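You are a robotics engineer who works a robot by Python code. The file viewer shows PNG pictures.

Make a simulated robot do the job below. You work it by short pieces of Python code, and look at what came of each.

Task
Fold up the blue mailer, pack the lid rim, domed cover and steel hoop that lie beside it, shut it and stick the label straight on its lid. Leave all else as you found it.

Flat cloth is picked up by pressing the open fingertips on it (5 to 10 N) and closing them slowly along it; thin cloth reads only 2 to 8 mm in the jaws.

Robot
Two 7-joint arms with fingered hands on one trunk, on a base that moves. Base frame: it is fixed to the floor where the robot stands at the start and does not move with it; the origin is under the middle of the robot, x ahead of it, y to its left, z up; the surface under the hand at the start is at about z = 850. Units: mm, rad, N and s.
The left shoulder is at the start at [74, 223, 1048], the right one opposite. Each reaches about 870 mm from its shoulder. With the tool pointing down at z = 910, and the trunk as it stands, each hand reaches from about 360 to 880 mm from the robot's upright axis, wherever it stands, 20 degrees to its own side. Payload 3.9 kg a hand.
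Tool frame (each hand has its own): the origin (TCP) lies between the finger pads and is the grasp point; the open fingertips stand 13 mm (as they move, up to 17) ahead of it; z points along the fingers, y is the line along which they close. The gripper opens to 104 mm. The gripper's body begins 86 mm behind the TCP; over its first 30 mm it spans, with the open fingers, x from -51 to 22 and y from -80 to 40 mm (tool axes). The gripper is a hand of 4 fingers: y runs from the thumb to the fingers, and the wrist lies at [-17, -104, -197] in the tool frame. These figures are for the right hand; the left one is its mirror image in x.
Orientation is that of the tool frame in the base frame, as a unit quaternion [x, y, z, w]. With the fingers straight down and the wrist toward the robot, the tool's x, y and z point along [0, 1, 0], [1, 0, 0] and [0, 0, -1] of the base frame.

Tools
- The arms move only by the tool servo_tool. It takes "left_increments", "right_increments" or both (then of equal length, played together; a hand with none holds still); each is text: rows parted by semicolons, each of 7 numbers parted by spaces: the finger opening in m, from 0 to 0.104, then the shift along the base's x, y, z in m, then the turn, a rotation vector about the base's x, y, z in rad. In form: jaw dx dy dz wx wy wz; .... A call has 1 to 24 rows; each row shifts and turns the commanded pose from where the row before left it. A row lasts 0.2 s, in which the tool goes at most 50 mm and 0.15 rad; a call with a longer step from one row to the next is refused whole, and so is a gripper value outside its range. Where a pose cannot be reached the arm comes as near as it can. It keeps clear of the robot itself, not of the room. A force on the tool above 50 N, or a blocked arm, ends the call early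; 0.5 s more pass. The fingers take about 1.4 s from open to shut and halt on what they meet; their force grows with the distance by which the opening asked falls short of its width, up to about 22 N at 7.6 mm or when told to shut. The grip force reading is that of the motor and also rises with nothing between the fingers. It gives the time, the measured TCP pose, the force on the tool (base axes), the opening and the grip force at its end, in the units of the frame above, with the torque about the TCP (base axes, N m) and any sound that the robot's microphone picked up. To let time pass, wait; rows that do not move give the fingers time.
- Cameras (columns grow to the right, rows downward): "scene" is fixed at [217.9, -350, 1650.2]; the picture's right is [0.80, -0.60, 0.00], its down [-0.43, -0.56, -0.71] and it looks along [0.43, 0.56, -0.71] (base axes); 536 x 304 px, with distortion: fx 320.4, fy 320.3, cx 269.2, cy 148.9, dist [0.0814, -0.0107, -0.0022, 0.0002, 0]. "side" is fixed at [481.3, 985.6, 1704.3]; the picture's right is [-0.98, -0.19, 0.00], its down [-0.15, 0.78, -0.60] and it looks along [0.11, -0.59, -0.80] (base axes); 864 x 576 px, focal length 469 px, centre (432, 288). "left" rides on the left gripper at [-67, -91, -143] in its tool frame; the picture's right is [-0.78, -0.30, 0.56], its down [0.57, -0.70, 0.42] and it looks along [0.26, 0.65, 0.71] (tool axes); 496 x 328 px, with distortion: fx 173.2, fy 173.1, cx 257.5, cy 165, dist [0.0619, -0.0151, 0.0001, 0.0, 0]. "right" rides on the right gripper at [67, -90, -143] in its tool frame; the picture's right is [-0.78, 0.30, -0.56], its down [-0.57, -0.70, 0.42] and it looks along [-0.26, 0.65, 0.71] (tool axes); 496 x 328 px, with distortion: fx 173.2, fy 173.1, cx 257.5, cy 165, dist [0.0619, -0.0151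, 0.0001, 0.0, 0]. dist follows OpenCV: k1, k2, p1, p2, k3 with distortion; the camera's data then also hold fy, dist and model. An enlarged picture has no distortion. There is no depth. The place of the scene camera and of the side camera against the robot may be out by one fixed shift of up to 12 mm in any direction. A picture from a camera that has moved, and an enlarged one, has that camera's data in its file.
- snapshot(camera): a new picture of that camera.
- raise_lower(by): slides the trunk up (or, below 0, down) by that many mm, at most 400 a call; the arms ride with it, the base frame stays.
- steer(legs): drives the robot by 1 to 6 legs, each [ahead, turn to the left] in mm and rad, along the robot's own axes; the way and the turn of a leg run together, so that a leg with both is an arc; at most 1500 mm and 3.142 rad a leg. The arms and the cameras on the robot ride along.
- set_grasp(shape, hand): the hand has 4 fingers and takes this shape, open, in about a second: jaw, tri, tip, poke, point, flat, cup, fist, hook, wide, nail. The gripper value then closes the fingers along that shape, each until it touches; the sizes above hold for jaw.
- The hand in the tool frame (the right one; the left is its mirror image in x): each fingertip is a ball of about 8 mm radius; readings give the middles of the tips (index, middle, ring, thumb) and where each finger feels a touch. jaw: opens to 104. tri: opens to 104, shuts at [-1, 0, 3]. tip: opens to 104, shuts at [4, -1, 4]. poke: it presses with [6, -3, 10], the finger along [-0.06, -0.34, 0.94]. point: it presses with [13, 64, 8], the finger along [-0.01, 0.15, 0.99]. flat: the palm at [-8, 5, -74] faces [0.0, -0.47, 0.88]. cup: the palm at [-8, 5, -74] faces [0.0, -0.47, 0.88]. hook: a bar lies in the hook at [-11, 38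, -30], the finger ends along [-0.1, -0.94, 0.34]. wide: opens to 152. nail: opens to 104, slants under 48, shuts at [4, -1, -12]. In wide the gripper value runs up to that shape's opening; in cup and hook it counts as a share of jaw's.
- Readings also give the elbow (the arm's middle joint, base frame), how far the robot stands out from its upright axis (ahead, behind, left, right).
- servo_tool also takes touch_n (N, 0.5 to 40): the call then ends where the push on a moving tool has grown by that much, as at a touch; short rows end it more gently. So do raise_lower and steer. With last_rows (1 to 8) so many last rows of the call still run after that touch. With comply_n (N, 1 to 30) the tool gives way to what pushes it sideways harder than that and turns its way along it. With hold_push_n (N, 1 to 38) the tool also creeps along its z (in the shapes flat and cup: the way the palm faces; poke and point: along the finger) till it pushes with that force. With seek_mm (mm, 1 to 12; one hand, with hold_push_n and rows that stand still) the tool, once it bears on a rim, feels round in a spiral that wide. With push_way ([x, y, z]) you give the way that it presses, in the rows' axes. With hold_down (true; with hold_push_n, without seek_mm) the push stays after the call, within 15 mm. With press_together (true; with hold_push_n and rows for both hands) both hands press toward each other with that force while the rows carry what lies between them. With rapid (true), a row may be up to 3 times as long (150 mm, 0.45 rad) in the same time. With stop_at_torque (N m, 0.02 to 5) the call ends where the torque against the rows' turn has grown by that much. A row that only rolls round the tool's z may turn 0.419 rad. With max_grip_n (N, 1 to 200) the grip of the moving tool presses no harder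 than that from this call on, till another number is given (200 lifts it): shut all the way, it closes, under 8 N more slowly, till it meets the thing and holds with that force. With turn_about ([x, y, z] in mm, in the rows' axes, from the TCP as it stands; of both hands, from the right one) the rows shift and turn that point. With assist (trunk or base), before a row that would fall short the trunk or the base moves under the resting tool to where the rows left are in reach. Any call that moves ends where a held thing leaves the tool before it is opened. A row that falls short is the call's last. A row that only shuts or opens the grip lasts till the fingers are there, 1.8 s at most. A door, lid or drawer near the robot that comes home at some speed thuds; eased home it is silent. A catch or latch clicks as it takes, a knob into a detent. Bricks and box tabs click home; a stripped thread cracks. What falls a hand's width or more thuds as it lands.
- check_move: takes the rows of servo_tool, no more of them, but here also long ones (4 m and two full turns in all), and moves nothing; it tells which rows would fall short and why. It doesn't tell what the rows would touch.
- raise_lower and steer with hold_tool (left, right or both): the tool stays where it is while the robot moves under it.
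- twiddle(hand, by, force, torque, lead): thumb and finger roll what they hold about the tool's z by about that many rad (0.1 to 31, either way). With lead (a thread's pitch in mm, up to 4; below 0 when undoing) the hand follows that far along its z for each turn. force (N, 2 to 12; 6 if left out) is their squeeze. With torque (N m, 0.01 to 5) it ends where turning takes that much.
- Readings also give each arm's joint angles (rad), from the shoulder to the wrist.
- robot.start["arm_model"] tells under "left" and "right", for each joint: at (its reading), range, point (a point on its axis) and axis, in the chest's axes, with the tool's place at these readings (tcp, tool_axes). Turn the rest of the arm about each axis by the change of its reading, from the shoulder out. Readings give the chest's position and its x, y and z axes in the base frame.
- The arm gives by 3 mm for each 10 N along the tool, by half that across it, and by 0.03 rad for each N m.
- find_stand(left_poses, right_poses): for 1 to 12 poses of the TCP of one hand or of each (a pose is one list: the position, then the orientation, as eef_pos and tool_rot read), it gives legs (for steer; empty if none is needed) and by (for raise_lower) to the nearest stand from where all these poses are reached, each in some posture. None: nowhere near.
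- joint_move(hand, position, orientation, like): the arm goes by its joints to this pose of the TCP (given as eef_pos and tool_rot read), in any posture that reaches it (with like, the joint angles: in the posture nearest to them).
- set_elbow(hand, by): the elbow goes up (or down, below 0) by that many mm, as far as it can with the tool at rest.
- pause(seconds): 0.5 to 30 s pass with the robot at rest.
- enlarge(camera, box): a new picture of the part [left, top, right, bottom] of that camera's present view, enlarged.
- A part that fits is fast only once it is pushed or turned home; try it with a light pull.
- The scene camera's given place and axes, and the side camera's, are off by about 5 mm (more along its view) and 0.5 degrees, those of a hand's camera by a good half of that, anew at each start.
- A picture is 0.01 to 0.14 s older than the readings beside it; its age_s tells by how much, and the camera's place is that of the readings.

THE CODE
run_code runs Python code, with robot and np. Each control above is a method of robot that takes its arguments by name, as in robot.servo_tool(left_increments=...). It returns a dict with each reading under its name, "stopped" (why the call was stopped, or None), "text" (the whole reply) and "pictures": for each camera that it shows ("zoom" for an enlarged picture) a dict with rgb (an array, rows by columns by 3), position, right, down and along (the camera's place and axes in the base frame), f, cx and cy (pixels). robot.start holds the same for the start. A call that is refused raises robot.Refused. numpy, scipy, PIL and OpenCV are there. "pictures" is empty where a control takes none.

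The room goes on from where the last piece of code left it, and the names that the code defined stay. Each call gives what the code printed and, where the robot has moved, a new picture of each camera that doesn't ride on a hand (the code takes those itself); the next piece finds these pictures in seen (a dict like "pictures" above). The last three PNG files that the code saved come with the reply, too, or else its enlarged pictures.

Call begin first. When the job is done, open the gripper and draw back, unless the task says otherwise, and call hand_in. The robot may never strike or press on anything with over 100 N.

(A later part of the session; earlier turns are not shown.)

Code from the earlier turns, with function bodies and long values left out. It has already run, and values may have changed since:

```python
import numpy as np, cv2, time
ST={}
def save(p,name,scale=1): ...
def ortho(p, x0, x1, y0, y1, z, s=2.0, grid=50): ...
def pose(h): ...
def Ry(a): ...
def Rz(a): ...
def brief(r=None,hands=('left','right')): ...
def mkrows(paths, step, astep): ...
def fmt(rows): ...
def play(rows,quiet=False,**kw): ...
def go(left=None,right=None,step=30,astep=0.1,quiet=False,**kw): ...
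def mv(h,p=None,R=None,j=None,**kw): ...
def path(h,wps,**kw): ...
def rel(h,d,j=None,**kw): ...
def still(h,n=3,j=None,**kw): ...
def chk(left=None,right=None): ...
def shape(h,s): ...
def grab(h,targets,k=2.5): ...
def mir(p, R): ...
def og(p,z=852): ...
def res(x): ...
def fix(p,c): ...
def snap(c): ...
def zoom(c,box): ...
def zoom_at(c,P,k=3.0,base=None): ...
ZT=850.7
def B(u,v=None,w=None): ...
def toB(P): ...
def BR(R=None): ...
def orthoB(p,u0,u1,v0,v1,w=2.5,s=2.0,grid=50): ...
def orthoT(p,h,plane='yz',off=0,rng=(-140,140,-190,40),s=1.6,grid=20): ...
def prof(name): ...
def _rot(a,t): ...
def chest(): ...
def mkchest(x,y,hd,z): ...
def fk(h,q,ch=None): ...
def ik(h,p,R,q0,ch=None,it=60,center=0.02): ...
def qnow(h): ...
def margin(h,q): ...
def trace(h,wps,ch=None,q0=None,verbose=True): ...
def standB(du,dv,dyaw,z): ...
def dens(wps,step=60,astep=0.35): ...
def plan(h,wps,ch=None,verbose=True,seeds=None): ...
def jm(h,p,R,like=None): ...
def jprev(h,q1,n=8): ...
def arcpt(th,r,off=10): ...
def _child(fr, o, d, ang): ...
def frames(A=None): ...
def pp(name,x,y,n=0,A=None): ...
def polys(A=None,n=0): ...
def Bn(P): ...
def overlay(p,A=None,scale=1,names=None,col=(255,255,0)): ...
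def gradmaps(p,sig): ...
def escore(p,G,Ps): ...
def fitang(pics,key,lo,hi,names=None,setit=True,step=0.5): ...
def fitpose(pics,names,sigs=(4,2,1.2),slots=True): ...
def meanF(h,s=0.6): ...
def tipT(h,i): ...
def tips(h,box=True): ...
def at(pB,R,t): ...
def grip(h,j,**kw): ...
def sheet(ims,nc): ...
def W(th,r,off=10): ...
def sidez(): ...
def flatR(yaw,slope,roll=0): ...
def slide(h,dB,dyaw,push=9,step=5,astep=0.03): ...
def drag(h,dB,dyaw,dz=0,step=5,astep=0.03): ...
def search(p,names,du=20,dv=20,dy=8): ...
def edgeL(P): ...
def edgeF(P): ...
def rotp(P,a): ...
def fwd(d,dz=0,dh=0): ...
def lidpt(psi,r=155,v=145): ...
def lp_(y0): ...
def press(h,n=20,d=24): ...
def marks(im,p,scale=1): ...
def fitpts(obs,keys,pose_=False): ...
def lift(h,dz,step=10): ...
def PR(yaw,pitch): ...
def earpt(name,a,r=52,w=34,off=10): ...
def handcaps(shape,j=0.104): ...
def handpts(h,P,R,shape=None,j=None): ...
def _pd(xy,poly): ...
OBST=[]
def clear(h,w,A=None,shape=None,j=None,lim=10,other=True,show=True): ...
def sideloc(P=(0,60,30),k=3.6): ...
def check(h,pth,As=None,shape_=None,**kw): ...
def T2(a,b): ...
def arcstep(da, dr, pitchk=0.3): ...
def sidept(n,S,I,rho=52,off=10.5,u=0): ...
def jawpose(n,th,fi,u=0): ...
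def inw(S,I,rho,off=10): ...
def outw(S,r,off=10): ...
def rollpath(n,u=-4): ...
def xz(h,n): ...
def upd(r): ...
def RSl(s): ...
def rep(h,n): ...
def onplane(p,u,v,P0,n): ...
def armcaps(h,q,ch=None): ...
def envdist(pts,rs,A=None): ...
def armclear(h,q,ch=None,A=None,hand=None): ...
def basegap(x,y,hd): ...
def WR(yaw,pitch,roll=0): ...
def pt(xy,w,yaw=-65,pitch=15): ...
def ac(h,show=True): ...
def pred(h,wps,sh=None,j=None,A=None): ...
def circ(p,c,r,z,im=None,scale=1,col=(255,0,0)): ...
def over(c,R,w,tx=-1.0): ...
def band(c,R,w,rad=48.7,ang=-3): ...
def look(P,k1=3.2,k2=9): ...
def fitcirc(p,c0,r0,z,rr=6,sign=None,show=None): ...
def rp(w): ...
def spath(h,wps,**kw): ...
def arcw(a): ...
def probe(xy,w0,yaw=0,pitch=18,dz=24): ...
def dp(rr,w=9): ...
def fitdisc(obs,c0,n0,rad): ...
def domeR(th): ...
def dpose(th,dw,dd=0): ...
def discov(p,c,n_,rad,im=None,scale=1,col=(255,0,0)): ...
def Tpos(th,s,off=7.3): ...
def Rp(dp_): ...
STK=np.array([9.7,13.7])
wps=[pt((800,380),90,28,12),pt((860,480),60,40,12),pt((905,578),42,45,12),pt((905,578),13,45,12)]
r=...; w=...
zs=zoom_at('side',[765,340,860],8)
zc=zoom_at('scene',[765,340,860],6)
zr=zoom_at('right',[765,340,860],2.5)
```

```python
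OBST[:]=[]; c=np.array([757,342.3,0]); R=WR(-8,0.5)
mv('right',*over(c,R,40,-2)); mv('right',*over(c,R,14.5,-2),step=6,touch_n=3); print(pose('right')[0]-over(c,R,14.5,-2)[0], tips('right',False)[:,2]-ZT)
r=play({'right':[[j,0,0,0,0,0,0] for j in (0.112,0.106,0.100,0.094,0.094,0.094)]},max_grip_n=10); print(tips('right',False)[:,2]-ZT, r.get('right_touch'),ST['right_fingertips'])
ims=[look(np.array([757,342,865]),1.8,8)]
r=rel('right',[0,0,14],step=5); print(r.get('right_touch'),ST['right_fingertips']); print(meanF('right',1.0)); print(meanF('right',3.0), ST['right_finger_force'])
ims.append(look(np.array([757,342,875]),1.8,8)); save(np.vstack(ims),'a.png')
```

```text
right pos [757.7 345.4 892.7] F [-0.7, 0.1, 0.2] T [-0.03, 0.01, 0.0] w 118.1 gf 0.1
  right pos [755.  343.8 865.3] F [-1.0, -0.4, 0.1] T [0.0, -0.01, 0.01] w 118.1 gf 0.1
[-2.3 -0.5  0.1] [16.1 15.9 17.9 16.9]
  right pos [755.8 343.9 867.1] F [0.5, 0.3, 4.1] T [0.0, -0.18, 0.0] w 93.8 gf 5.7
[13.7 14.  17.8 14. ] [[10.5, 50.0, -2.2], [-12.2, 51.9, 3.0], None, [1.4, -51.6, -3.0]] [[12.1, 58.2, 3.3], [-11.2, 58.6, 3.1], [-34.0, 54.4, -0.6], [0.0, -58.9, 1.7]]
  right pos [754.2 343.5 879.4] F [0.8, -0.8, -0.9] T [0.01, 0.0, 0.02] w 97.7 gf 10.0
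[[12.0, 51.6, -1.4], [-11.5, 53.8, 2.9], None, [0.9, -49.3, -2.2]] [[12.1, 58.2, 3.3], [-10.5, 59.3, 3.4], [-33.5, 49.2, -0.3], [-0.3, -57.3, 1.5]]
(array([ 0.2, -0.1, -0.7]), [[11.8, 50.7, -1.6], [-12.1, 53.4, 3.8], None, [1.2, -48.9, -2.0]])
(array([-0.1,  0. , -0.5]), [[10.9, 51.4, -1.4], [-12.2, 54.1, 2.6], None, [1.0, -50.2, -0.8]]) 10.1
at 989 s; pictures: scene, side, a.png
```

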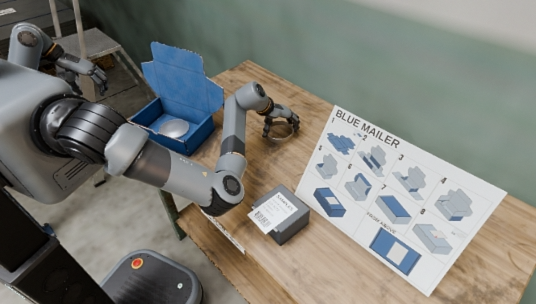

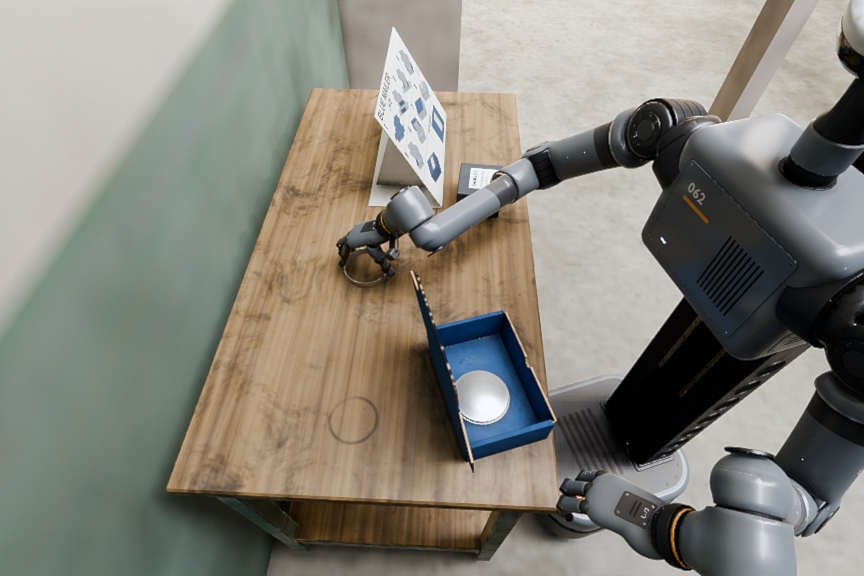

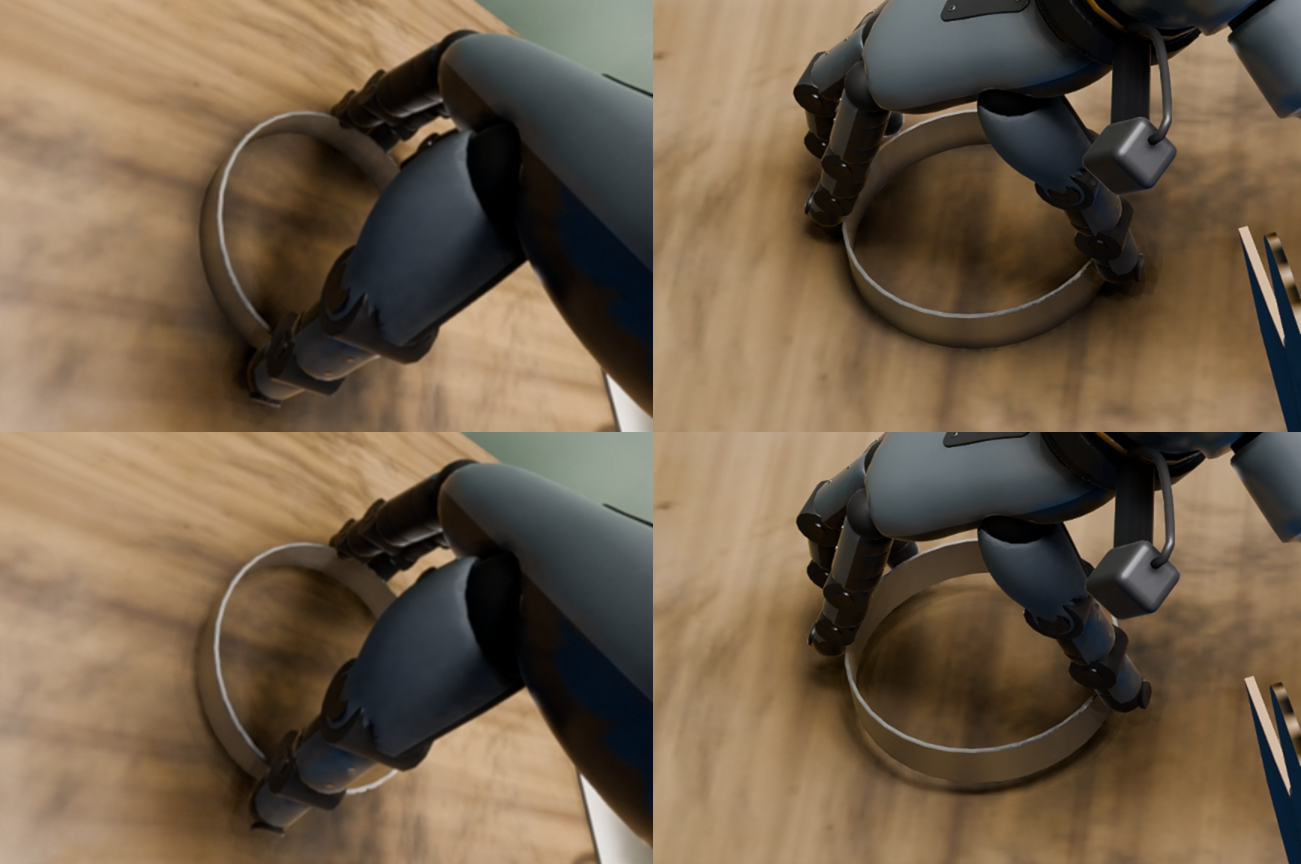

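```python
P=pose('right')[0]; z1=zoom_at('right',P+[0,20,-5],3); tz=[]
for k in range(6):
    F,tc=meanF('right',1.0); tz.append([t[2] if t else np.nan for t in tc])
print(np.array(tz))
z2=zoom_at('right',P+[0,20,-5],3)
im=np.dstack([z1['rgb'].mean(2),z2['rgb'].mean(2),z2['rgb'].mean(2)]).astype(np.uint8); save(im,'a.png',2.4)
```

```text
[[-0.2  4.4  nan -1. ]
 [-1.5  3.3  nan -0.6]
 [-1.5  4.6  nan -0.8]
 [-1.2  3.6  nan -0.4]
 [ 0.1  4.2  nan -2. ]
 [-1.   3.7  nan -0.7]]
at 995 s; pictures: scene, side, a.png
```

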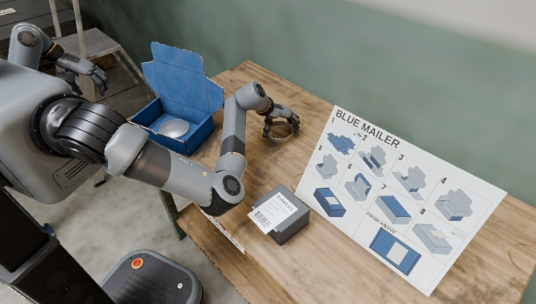

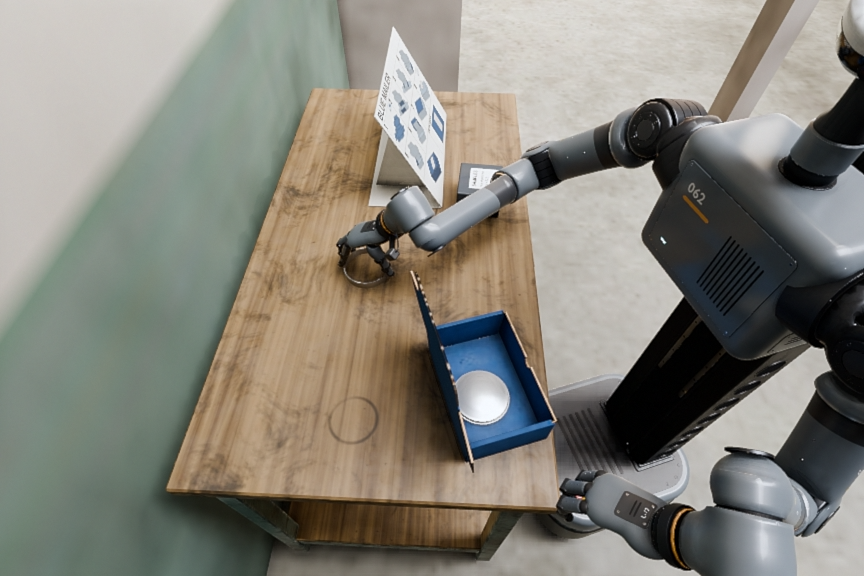

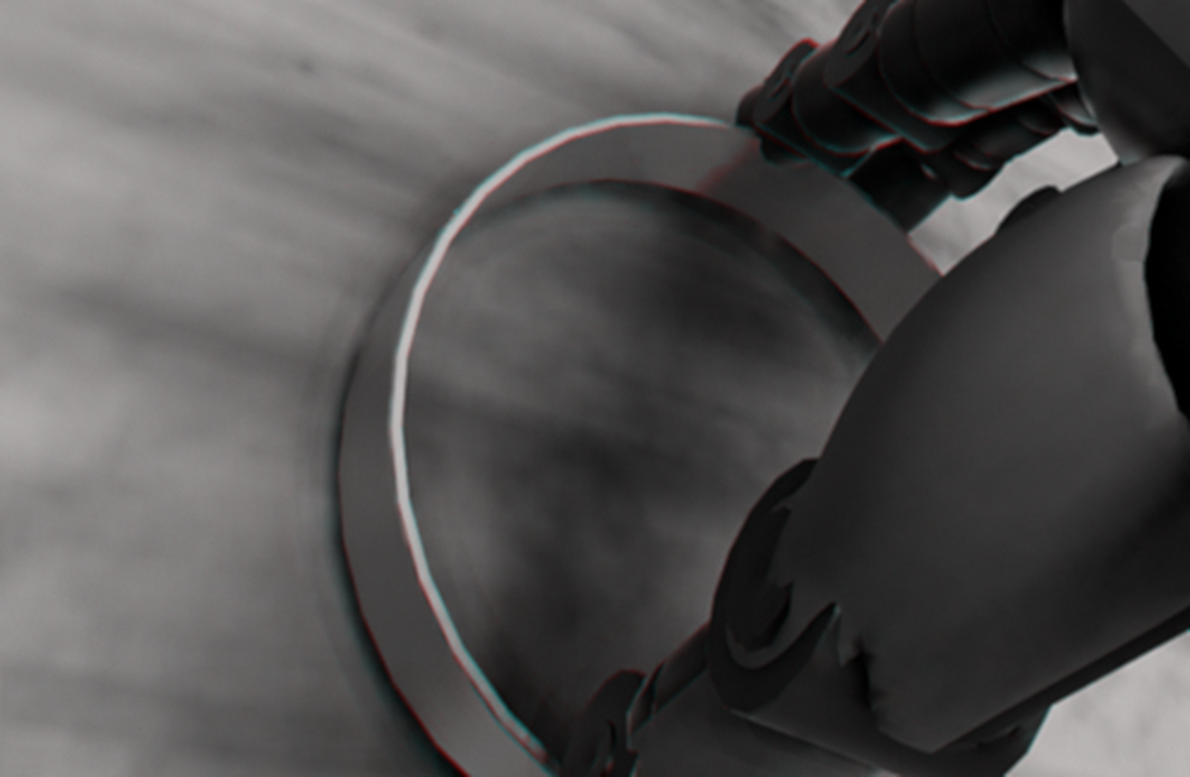

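```python
r=rel('right',[0,0,-14],step=3,touch_n=1.5,quiet=True); print(pose('right')[0][2]-ZT)
r=play({'right':[[j,0,0,0,0,0,0] for j in (0.106,0.112,0.117,0.117)]},quiet=True)
P,R=pose('right'); r=rel('right',[0,0,ZT+9.3-P[2]],step=2,touch_n=3); print(tips('right',False)[:,2]-ZT,r.get('right_touch'))
HC=np.array([-2,0.3,0])
Yh=78
def hp(w): return at([*STK,w],PR(Yh,0.5),HC)
wps=[(np.array([720,320,ZT+60]),WR(10,0.5)),(np.array([580,300,ZT+105]),WR(50,0.5)),(B(-15,-190,125),PR(55,0.5)),(B(-5,-50,125),PR(Yh,0.5)),hp(115),hp(30)]
pred('right',wps)
for w in wps: clear('right',w,lim=25,j=0.104)
print(chk(right=wps)[:200])
```

```text
19.5
  right pos [755.7 342.3 860.1] F [0.2, 0.1, -0.5] T [0.0, 0.0, 0.04] w 114.7 gf 0.1
[ 8.5  9.7 12.6 12. ] None
  0 [0.08, 1.0, -0.27, 1.99, 0.48, -1.22, 0.9] {'card': 149, 'strut': 243, 'disp': 87, 'wall': 409, 'table': 153, 'box': 125, 'h_card': 153, 'h_strut': 247, 'h_wall': 298}
  0 [-0.55, 1.24, 0.25, 2.43, 1.06, -0.93, 0.23] {'card': 184, 'strut': 272, 'disp': 176, 'wall': 521, 'table': 215, 'box': 214, 'h_card': 183, 'h_strut': 275, 'h_wall': 439}
  0 [-0.06, 1.4, -0.12, 2.45, 1.39, -0.94, -0.09] {'card': 252, 'strut': 341, 'disp': 192, 'wall': 518, 'table': 235, 'box': 140, 'h_card': 250, 'h_strut': 342, 'h_wall': 494}
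  0 [0.55, 1.05, -0.65, 2.32, 1.34, -1.14, -0.2] {'card': 221, 'strut': 280, 'disp': 119, 'wall': 515, 'table': 195, 'box': 72, 'h_card': 352, 'h_strut': 449, 'h_wall': 513}
  0 [0.7, 0.88, -0.83, 2.22, 1.2, -1.14, -0.08] {'card': 203, 'strut': 274, 'disp': 112, 'wall': 524, 'table': 180, 'box': 56, 'h_card': 409, 'h_strut': 505, 'h_wall': 522}
  0 [0.61, 0.83, -0.96, 2.11, 1.07, -1.0, -0.17] {'card': 203, 'strut': 275, 'disp': 87, 'wall': 524, 'table': 140, 'box': 43, 'h_card': 391, 'h_strut': 486, 'h_wall': 522}
     clear
     clear
     clear
     clear
     L/ring_tip:22 L/ring:23
     Bk/ring_tip:14 Bk/ring:14 base/middle_tip:15 base/index_tip:16 base/thumb_tip:17 table/middle_tip:18 base/ring_tip:19 L/ring:19 table/index_tip:19 table/thumb_tip:20 table/ring_tip:22
every row is in reach
right fingertips at the last pose, as now bent (base frame): [[430.0, 659.0, 880.0], [452.0, 667.0, 881.0], [476.0, 673.0, 884.0], [476.0, 536.0, 883.0]]
at 1000 s; pictures: scene, side
```

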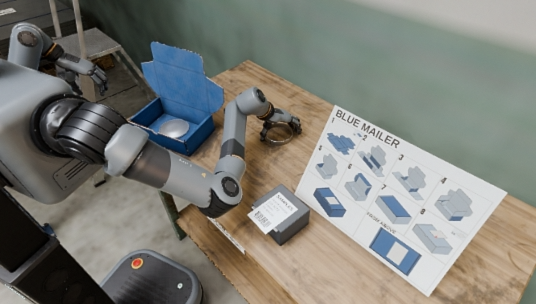

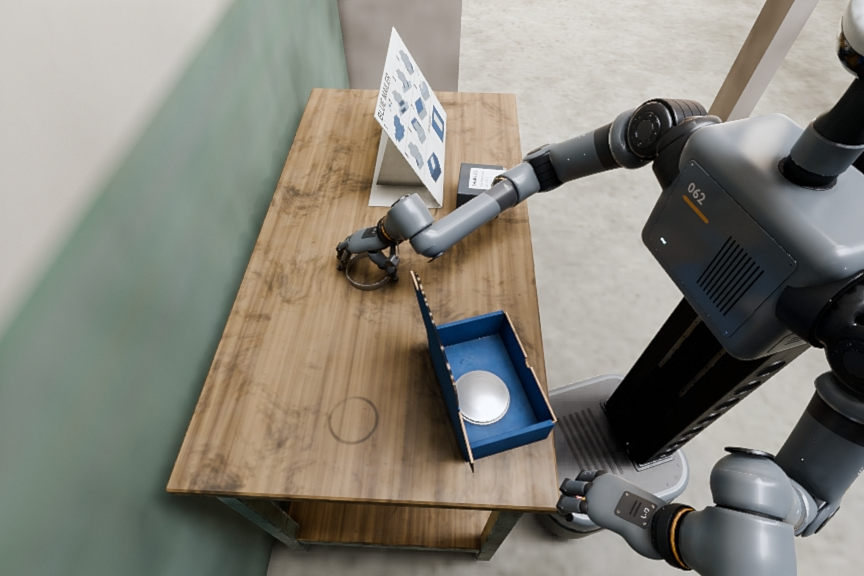

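```python
rel('right',[0,0,1.5],quiet=True)
r=play({'right':[[j,0,0,0,0,0,0] for j in (0.112,0.106,0.100,0.094,0.094,0.094)]},max_grip_n=10); print(tips('right',False)[:,2]-ZT, r.get('right_touch'))
r=rel('right',[0,0,16],step=5); F,tc=meanF('right',0.6); print(F,tc)
Yh=81
if tc and tc[0] and tc[3] and max(tc[0][2],tc[3][2])<0:
    wps=[(np.array([720,320,ZT+60]),WR(10,0.5)),(np.array([590,305,ZT+105]),WR(50,0.5)),(B(-15,-190,122),PR(57,0.5)),(B(-5,-50,122),PR(Yh,0.5)),hp(110),hp(48)]
    r=path('right',wps,step=22,astep=0.08); print(r.get('right_touch')); ac('right'); print(toB(pose('right')[0]))
    zs=zoom_at('side',B(*STK,30),7); zr=zoom_at('right',B(*STK,30),2); save(zs,'a.png',1.2); save(zr,'b.png',2)
```

```text
right pos [756.8 343.7 863.7] F [-0.1, -0.5, 4.6] T [-0.01, -0.07, 0.02] w 104.2 gf 9.9
[ 9.  10.6 13.6 12.6] [[11.2, 46.8, -6.5], None, None, [0.7, -53.3, -6.7]]
  right pos [756.9 344.  877.2] F [0.5, -0.7, -1.0] T [-0.02, 0.0, -0.01] w 104.4 gf 9.9
[ 0.1 -0.2 -0.5] [[11.4, 47.1, -5.4], None, None, [1.0, -51.8, -6.6]]
STOPPED: stopped in row 10 (right hand): the held thing left the tool; the commanded pose is now the measured one
  * stopped in row 10 (right hand) : the held thing left the tool; the commanded pose is now the measured one
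  right pos [668.2 318.4 927.5] F [1.4, 0.0, -0.9] T [0.02, -0.03, -0.03] w 101.2 gf 0.0
None
   right q [-0.12, 1.06, -0.12, 2.18, 0.64, -1.12, 0.65] elbow [332.9, 7.9, 1081.1] {'card': 154, 'strut': 249, 'disp': 107, 'wall': 452, 'table': 177, 'box': 161, 'h_card': 160, 'h_strut': 254, 'h_wall': 358}
[  69.  -331.7   76.8]
at 1007 s; pictures: scene, side, a.png, b.png
```

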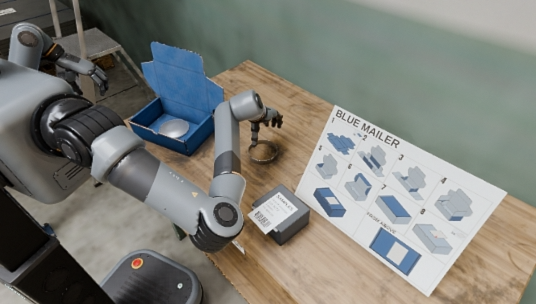

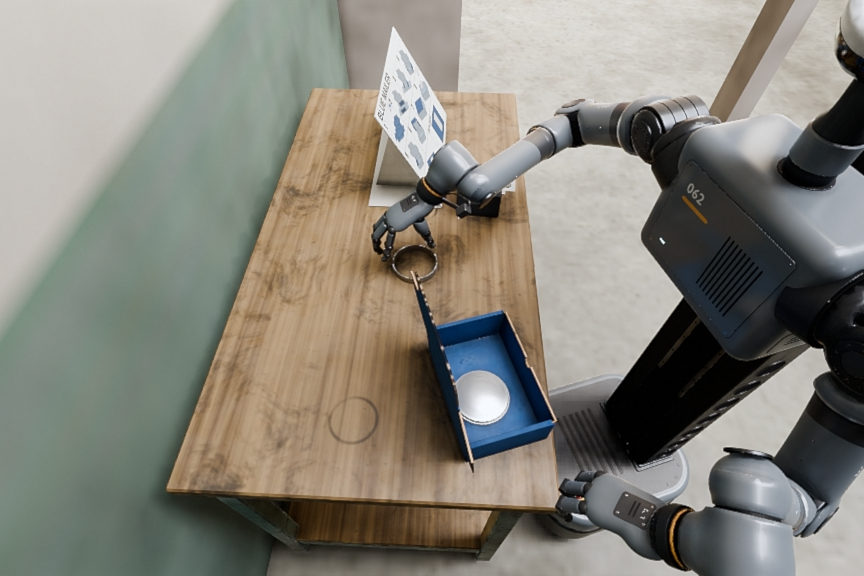

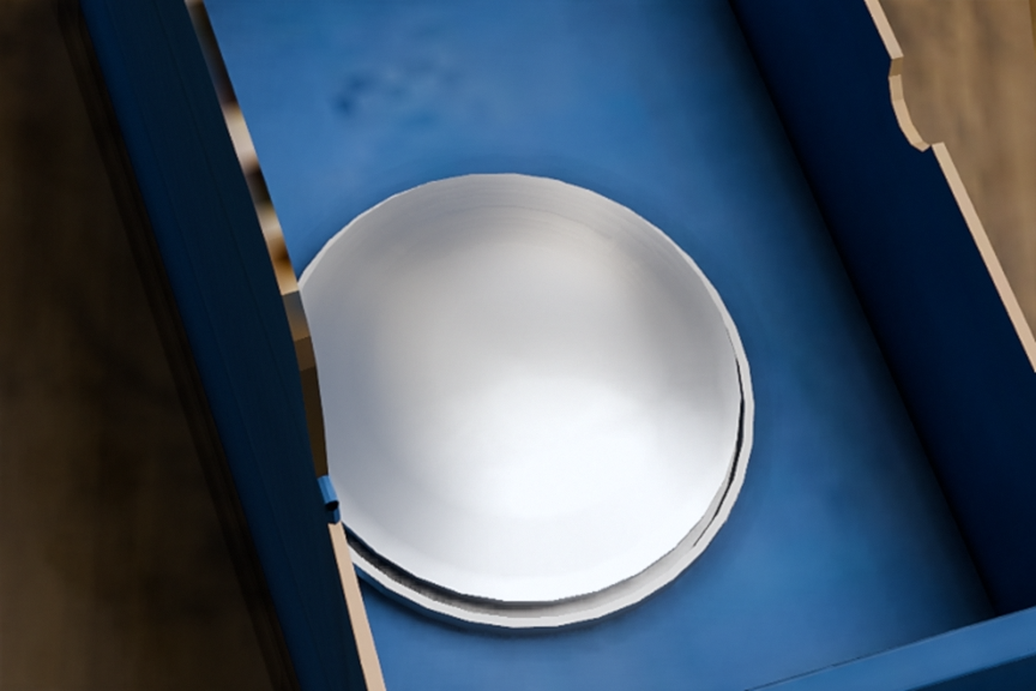

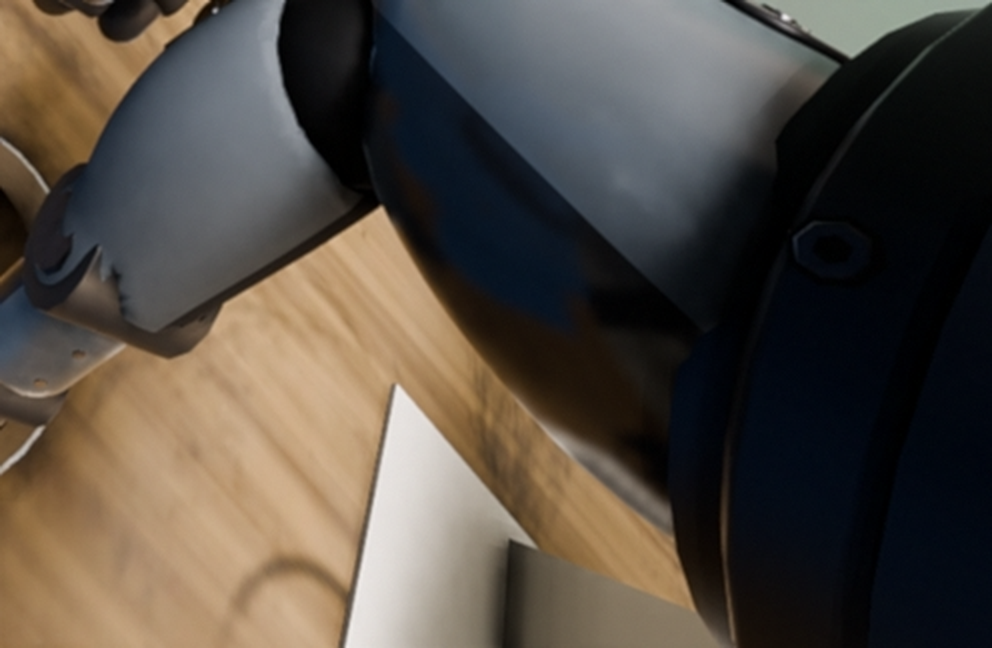

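```python
print({k:v for k,v in r.items() if k=='heard'})
shape('right','tri'); grip('right',0.03,max_grip_n=200)
mv('right',np.array([640,295,ZT+85]),WR(25,0)); ac('right')
zs=zoom_at('side',[655,305,860],8); zc=zoom_at('scene',[655,305,860],6); zr=zoom_at('right',[655,305,860],2.5)
save(sheet([ortho(z_,575,725,225,375,ZT+20,3,25) for z_ in (zs,zc,zr)],3),'a.png')
```

```text
{}
  right pos [640.9 294.7 937.3] F [-0.1, -0.2, 0.5] T [-0.01, 0.03, 0.02] w 29.0 gf 0.1
   right q [-0.27, 1.07, 0.0, 2.28, 0.66, -1.14, 0.65] elbow [304.5, -8.4, 1091.2] {'card': 159, 'strut': 251, 'disp': 124, 'wall': 483, 'table': 190, 'box': 187, 'h_card': 150, 'h_strut': 242, 'h_wall': 402}
at 1010 s; pictures: scene, side, a.png
```

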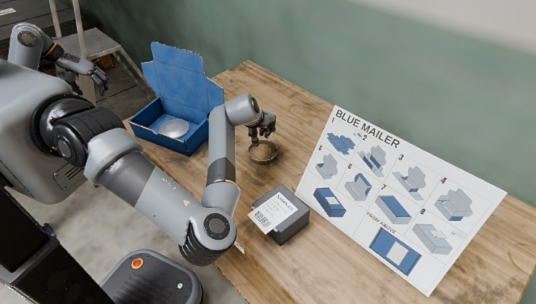

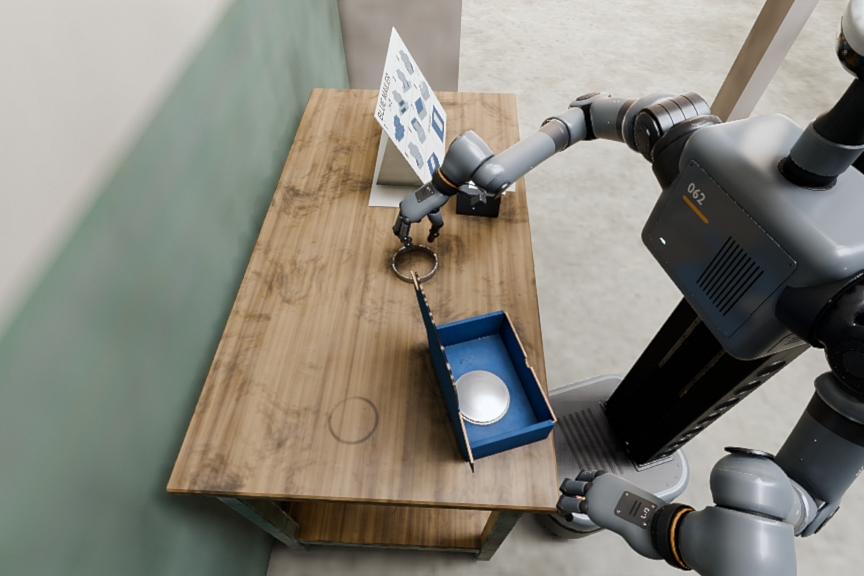

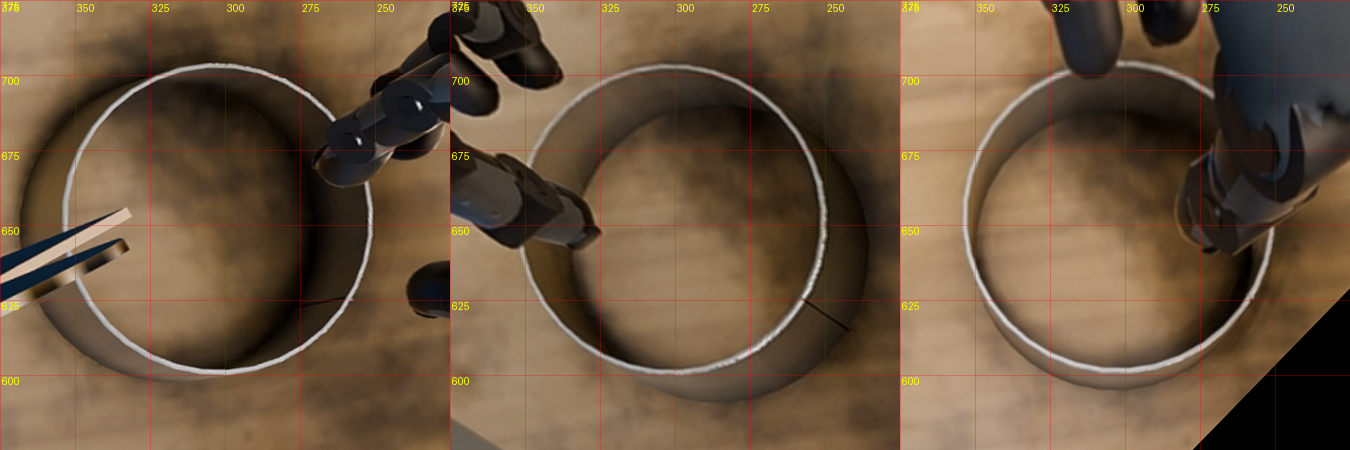

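```python
r=upd(robot.steer(legs=[[-110,0]],hold_tool='right')); print(ST['robot x, y, heading'])
c=np.array([652,302.6,0]); R=WR(20,0); e_=np.array([np.cos(np.radians(20)),np.sin(np.radians(20)),0])
def hq(w): return np.array([*(c-50.3*e_)[:2],ZT+w])-R.apply([-1,0,0]),R
mv('right',*hq(45),j=0.022); mv('right',*hq(15),step=6,touch_n=3); print(pose('right')[0]-hq(15)[0], tips('right',False)[:,2]-ZT)
r=play({'right':[[j,0,0,0,0,0,0] for j in (0.014,0.007,0,0,0,0)]},max_grip_n=16); print(tips('right',False)[:,2]-ZT, r.get('right_touch'))
r=rel('right',[0,0,24],step=6); print(meanF('right',0.6)); P=pose('right')[0]; z1=zoom_at('right',P+40*e_,2.2); print(meanF('right',4.0)); z2=zoom_at('right',P+40*e_,2.2)
im=np.dstack([z1['rgb'].mean(2),z2['rgb'].mean(2),z2['rgb'].mean(2)]).astype(np.uint8); save(im,'a.png',2)
zs=zoom_at('side',P+40*e_,8); zc=zoom_at('scene',P+40*e_,6); save(zs,'b.png',1.2); save(zc,'c.png',2)
```

```text
[-45.9, 343.1, 0.476]
  right pos [601.3 286.9 897.5] F [1.4, 0.1, -0.3] T [-0.02, -0.02, 0.0] w 22.2 gf 0.1
  right pos [604.1 286.3 864. ] F [0.2, 0.1, -0.1] T [-0.02, -0.01, 0.02] w 20.9 gf 0.0
[-0.3 -0.  -1.7] [ 9.1  9.5 67.7 10.1]
  right pos [604.2 286.2 863.9] F [-0.9, -1.5, -0.5] T [0.03, -0.02, -0.02] w 1.9 gf 13.2
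[ 9.4  9.8 74.3 12. ] [[9.6, 1.6, 4.2], [-12.8, 2.3, 3.0], None, [-1.8, -3.4, 1.2]]
  right pos [607.  285.9 888.2] F [-0.8, 0.2, -0.9] T [0.0, 0.05, 0.02] w 2.1 gf 16.0
(array([-0.1, -0. , -0.8]), [[8.4, 3.6, 2.6], [-12.7, 1.5, 2.6], None, [-1.0, -2.8, 3.1]])
(array([-0. ,  0.1, -0.7]), [[9.1, 2.2, 3.5], [-13.1, 2.4, 3.3], None, [-0.5, -3.1, 2.7]])
at 1024 s; pictures: scene, side, a.png, b.png, c.png
```

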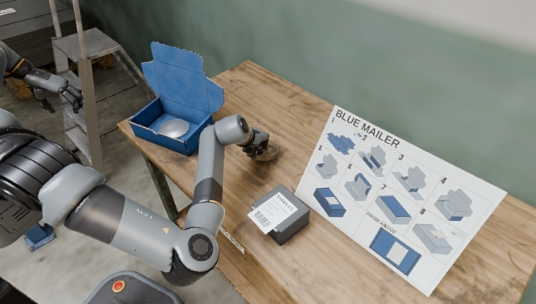

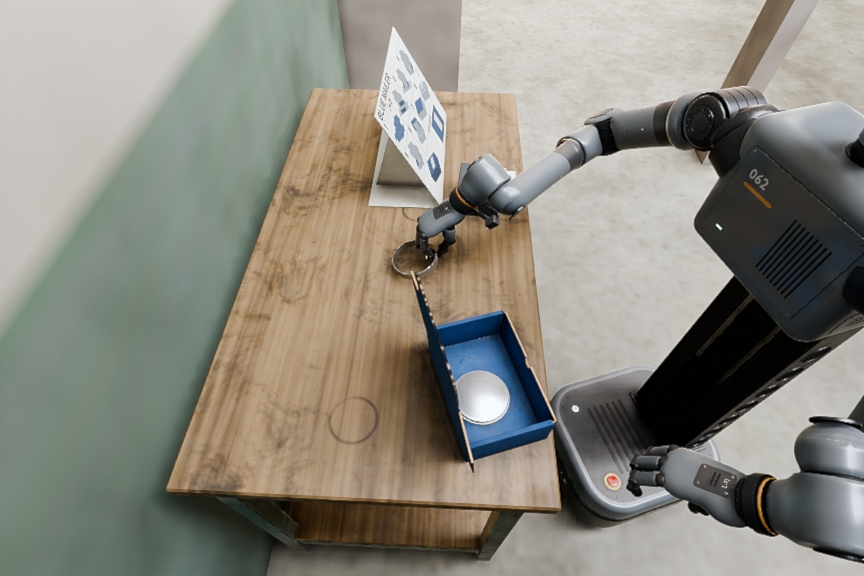

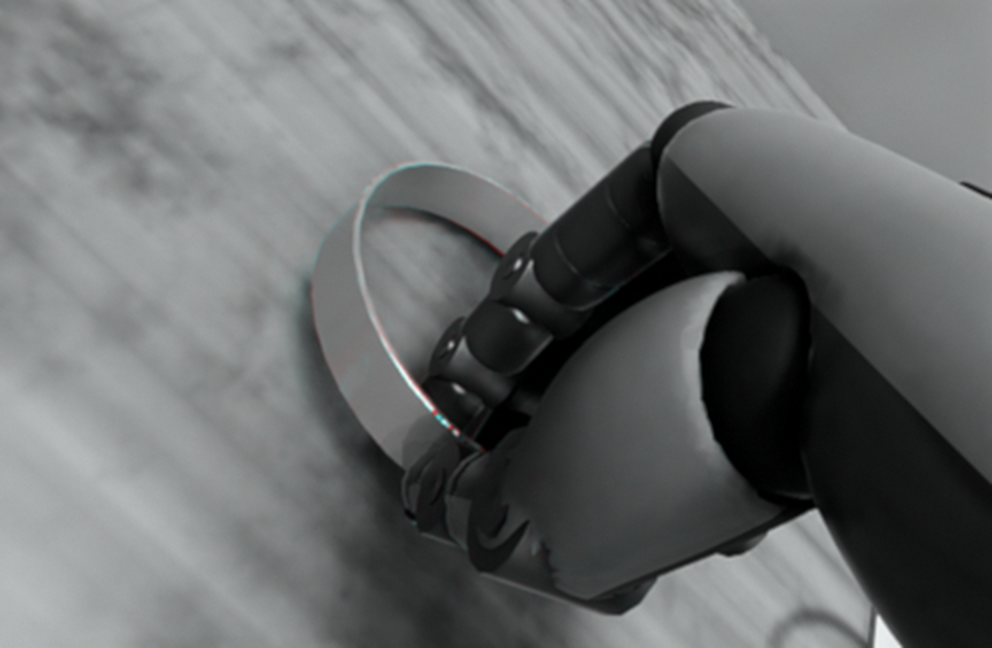

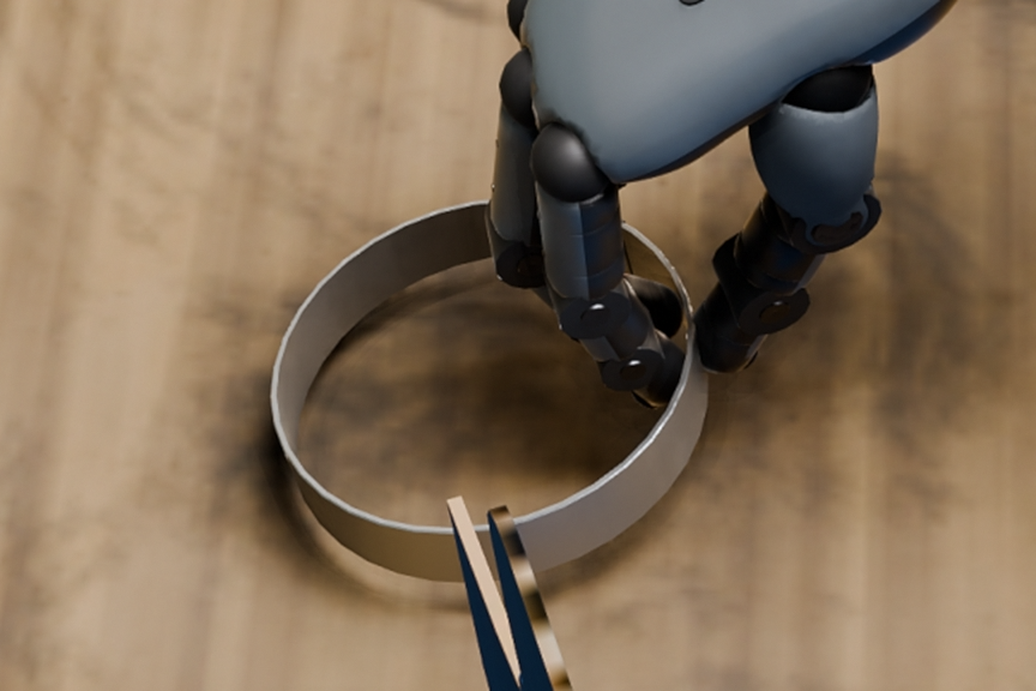

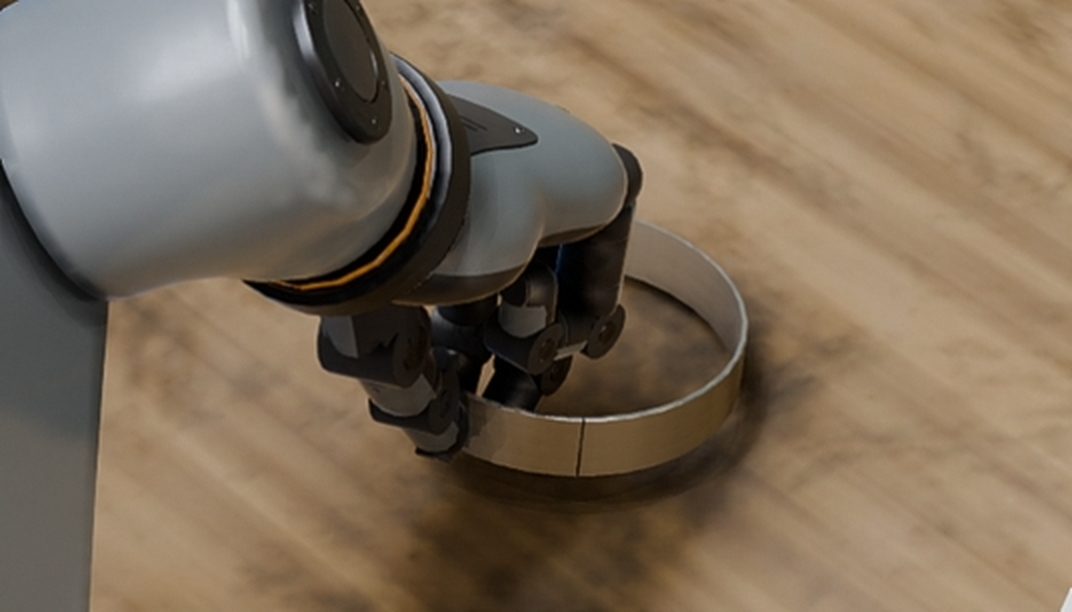

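```python
P,R=pose('right')
c,nn,e=fitdisc([(zs,1.2,[(274,400),(300,312),(380,240),(470,205),(660,255),(690,320),(668,415),(610,475),(540,515),(420,527),(330,498),(290,455)]),(zc,2,[(470,397),(580,418),(680,403),(735,362),(746,318),(710,260),(640,221)])],P+R.apply([0,50,2]),np.array([0.18,0.07,0.98]),50.8)
HC=R.inv().apply(c-P); HN=R.inv().apply(nn); print(HC,HN.round(3).tolist(),e.round(1))
pitch=np.degrees(np.arctan2(HN[1],-HN[2])); print(pitch)
Yh=70
def hp(w): return at([*STK,w],PR(Yh,pitch),HC)   # w: height of the hoop's top
wps=[(np.array([560,270,ZT+60]),WR(40,pitch)),(np.array([510,290,ZT+110]),WR(80,pitch)),(B(-30,-170,128),PR(Yh,pitch)),hp(130),hp(45),hp(31)]
pred('right',wps)
for w in wps: print(toB(w[0]),toB(w[0]+w[1].apply(HC)),end=''); clear('right',w,lim=25)
print(chk(right=wps)[:60])
```

```text
[-2.9 49.5  3.4] [-0.016, 0.176, -0.983] [0.3 0.2 0.6 0.1 0.7 0.6 0.3 0.3 0.3 0.4 0.5 0.5 0.5 0.6 0.1 0.2 0.5 0.1 0.2]
10.12132330910081
  0 [-0.29, 1.13, -0.09, 2.19, 0.69, -0.74, 0.43] {'card': 181, 'strut': 264, 'disp': 108, 'wall': 576, 'table': 156, 'box': 236, 'h_card': 154, 'h_strut': 249, 'h_wall': 502}
  0 [-0.27, 1.45, 0.09, 2.17, 1.83, -0.77, -0.62] {'card': 191, 'strut': 270, 'disp': 149, 'wall': 563, 'table': 206, 'box': 263, 'h_card': 194, 'h_strut': 269, 'h_wall': 546}
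  0 [0.39, 1.18, -0.39, 2.03, 1.7, -1.02, -0.6] {'card': 229, 'strut': 321, 'disp': 172, 'wall': 517, 'table': 224, 'box': 143, 'h_card': 225, 'h_strut': 316, 'h_wall': 514}
  0 [0.67, 0.9, -0.69, 2.0, 1.35, -0.98, -0.27] {'card': 279, 'strut': 346, 'disp': 125, 'wall': 541, 'table': 185, 'box': 93, 'h_card': 342, 'h_strut': 436, 'h_wall': 540}
  0 [0.58, 0.84, -0.78, 1.89, 1.28, -0.86, -0.38] {'card': 268, 'strut': 344, 'disp': 111, 'wall': 541, 'table': 135, 'box': 58, 'h_card': 320, 'h_strut': 414, 'h_wall': 540}
  0 [0.57, 0.82, -0.8, 1.86, 1.27, -0.84, -0.4] {'card': 266, 'strut': 344, 'disp': 109, 'wall': 541, 'table': 121, 'box': 44, 'h_card': 316, 'h_strut': 411, 'h_wall': 540}
[ -49.4 -326.4   60. ] [  -0.7 -317.8   65.4]     clear
[ -85.1 -286.1  110. ] [ -53.4 -248.3  115.4]     clear
[ -30. -170.  128.] [ -10.4 -124.6  133.4]     clear
[ -9.9 -31.7 124.6] [  9.7  13.7 130. ]     clear
[ -9.9 -31.7  39.6] [ 9.7 13.7 45. ]     base/thumb_tip:24
[ -9.9 -31.7  25.6] [ 9.7 13.7 31. ]     base/thumb_tip:10 base/middle_tip:12 base/index_tip:12 table/thumb_tip:13 table/middle_tip:15 table/index_tip:15 base/middle:23
every row is in reach
right fingertips at the last pose, as
at 1024 s; pictures: scene, side
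```

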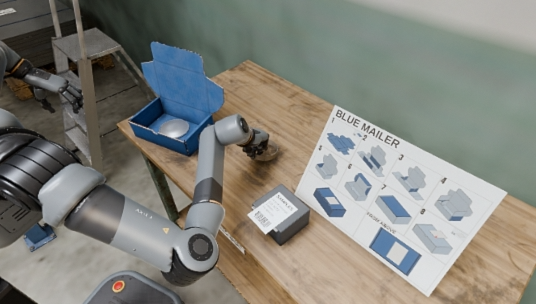

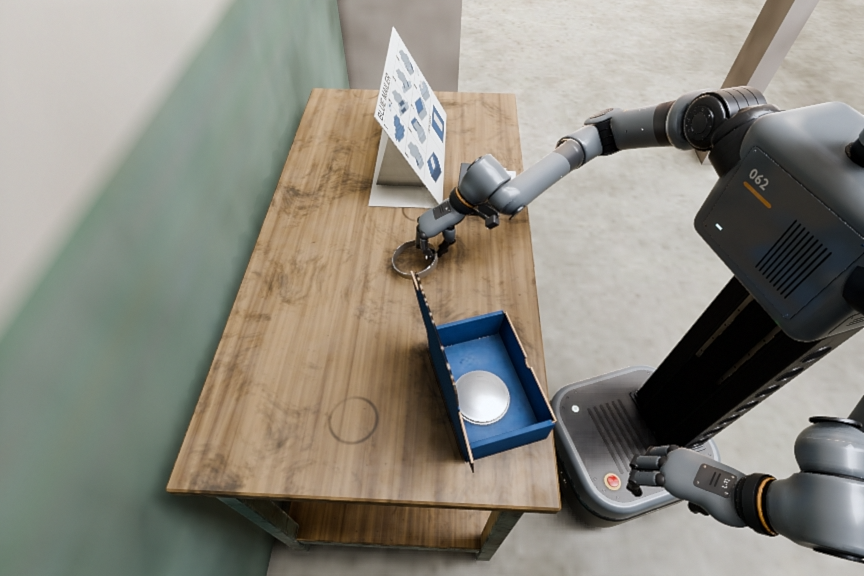

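```python
wps=[(np.array([560,280,ZT+50]),WR(40,pitch)),(np.array([505,305,ZT+60]),WR(75,pitch)),(np.array([505,325,ZT+120]),WR(88,pitch)),(B(-30,-170,122),PR(Yh,pitch)),hp(125),hp(46)]
for w in wps:
    r=mv('right',*w,step=12,astep=0.05,quiet=True); tc=r.get('right_touch'); print(r.get('stopped'),r.get('heard'),ST['right_grip_width'],tc)
    if r.get('stopped') or not tc or not tc[3] or tc[3][2]>7: break
ac('right'); P,R=pose('right'); print(toB(P+R.apply(HC)))
zs=zoom_at('side',B(*STK,30),7); zr=zoom_at('right',B(*STK,30),2)
save(discov(zs,P+R.apply(HC),R.apply(HN),50.8,scale=1.2),'a.png'); save(discov(zr,P+R.apply(HC),R.apply(HN),50.8,scale=2),'b.png')
```

```text
None None 2.5 [[9.0, 3.2, 3.0], [-12.9, 2.9, 2.6], None, [-0.7, -2.5, 2.7]]
None None 1.6 [[8.8, 2.2, 3.1], [-13.4, 1.2, 2.6], None, [-1.0, -2.4, 3.1]]
None None 1.6 [[9.1, 3.0, 2.6], [-13.7, 1.8, 3.1], None, [-0.8, -2.7, 3.6]]
None None 0.9 [[9.1, 3.1, 3.2], [-13.1, 2.1, 3.9], None, [-0.6, -3.6, 4.3]]
None None 0.9 [[9.6, 3.5, 2.5], [-13.6, 2.4, 2.6], None, [-1.9, -3.2, 4.4]]
None None 0.9 [[9.1, 2.2, 3.0], [-12.2, 2.5, 2.8], None, [-1.1, -3.5, 4.0]]
   right q [0.59, 0.84, -0.79, 1.88, 1.29, -0.86, -0.39] elbow [355.9, 95.8, 1075.7] {'card': 269, 'strut': 345, 'disp': 113, 'wall': 541, 'table': 136, 'box': 59, 'h_card': 322, 'h_strut': 417, 'h_wall': 540}
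[ 8.8 16.4 46.4]
at 1038 s; pictures: scene, side, a.png, b.png
```

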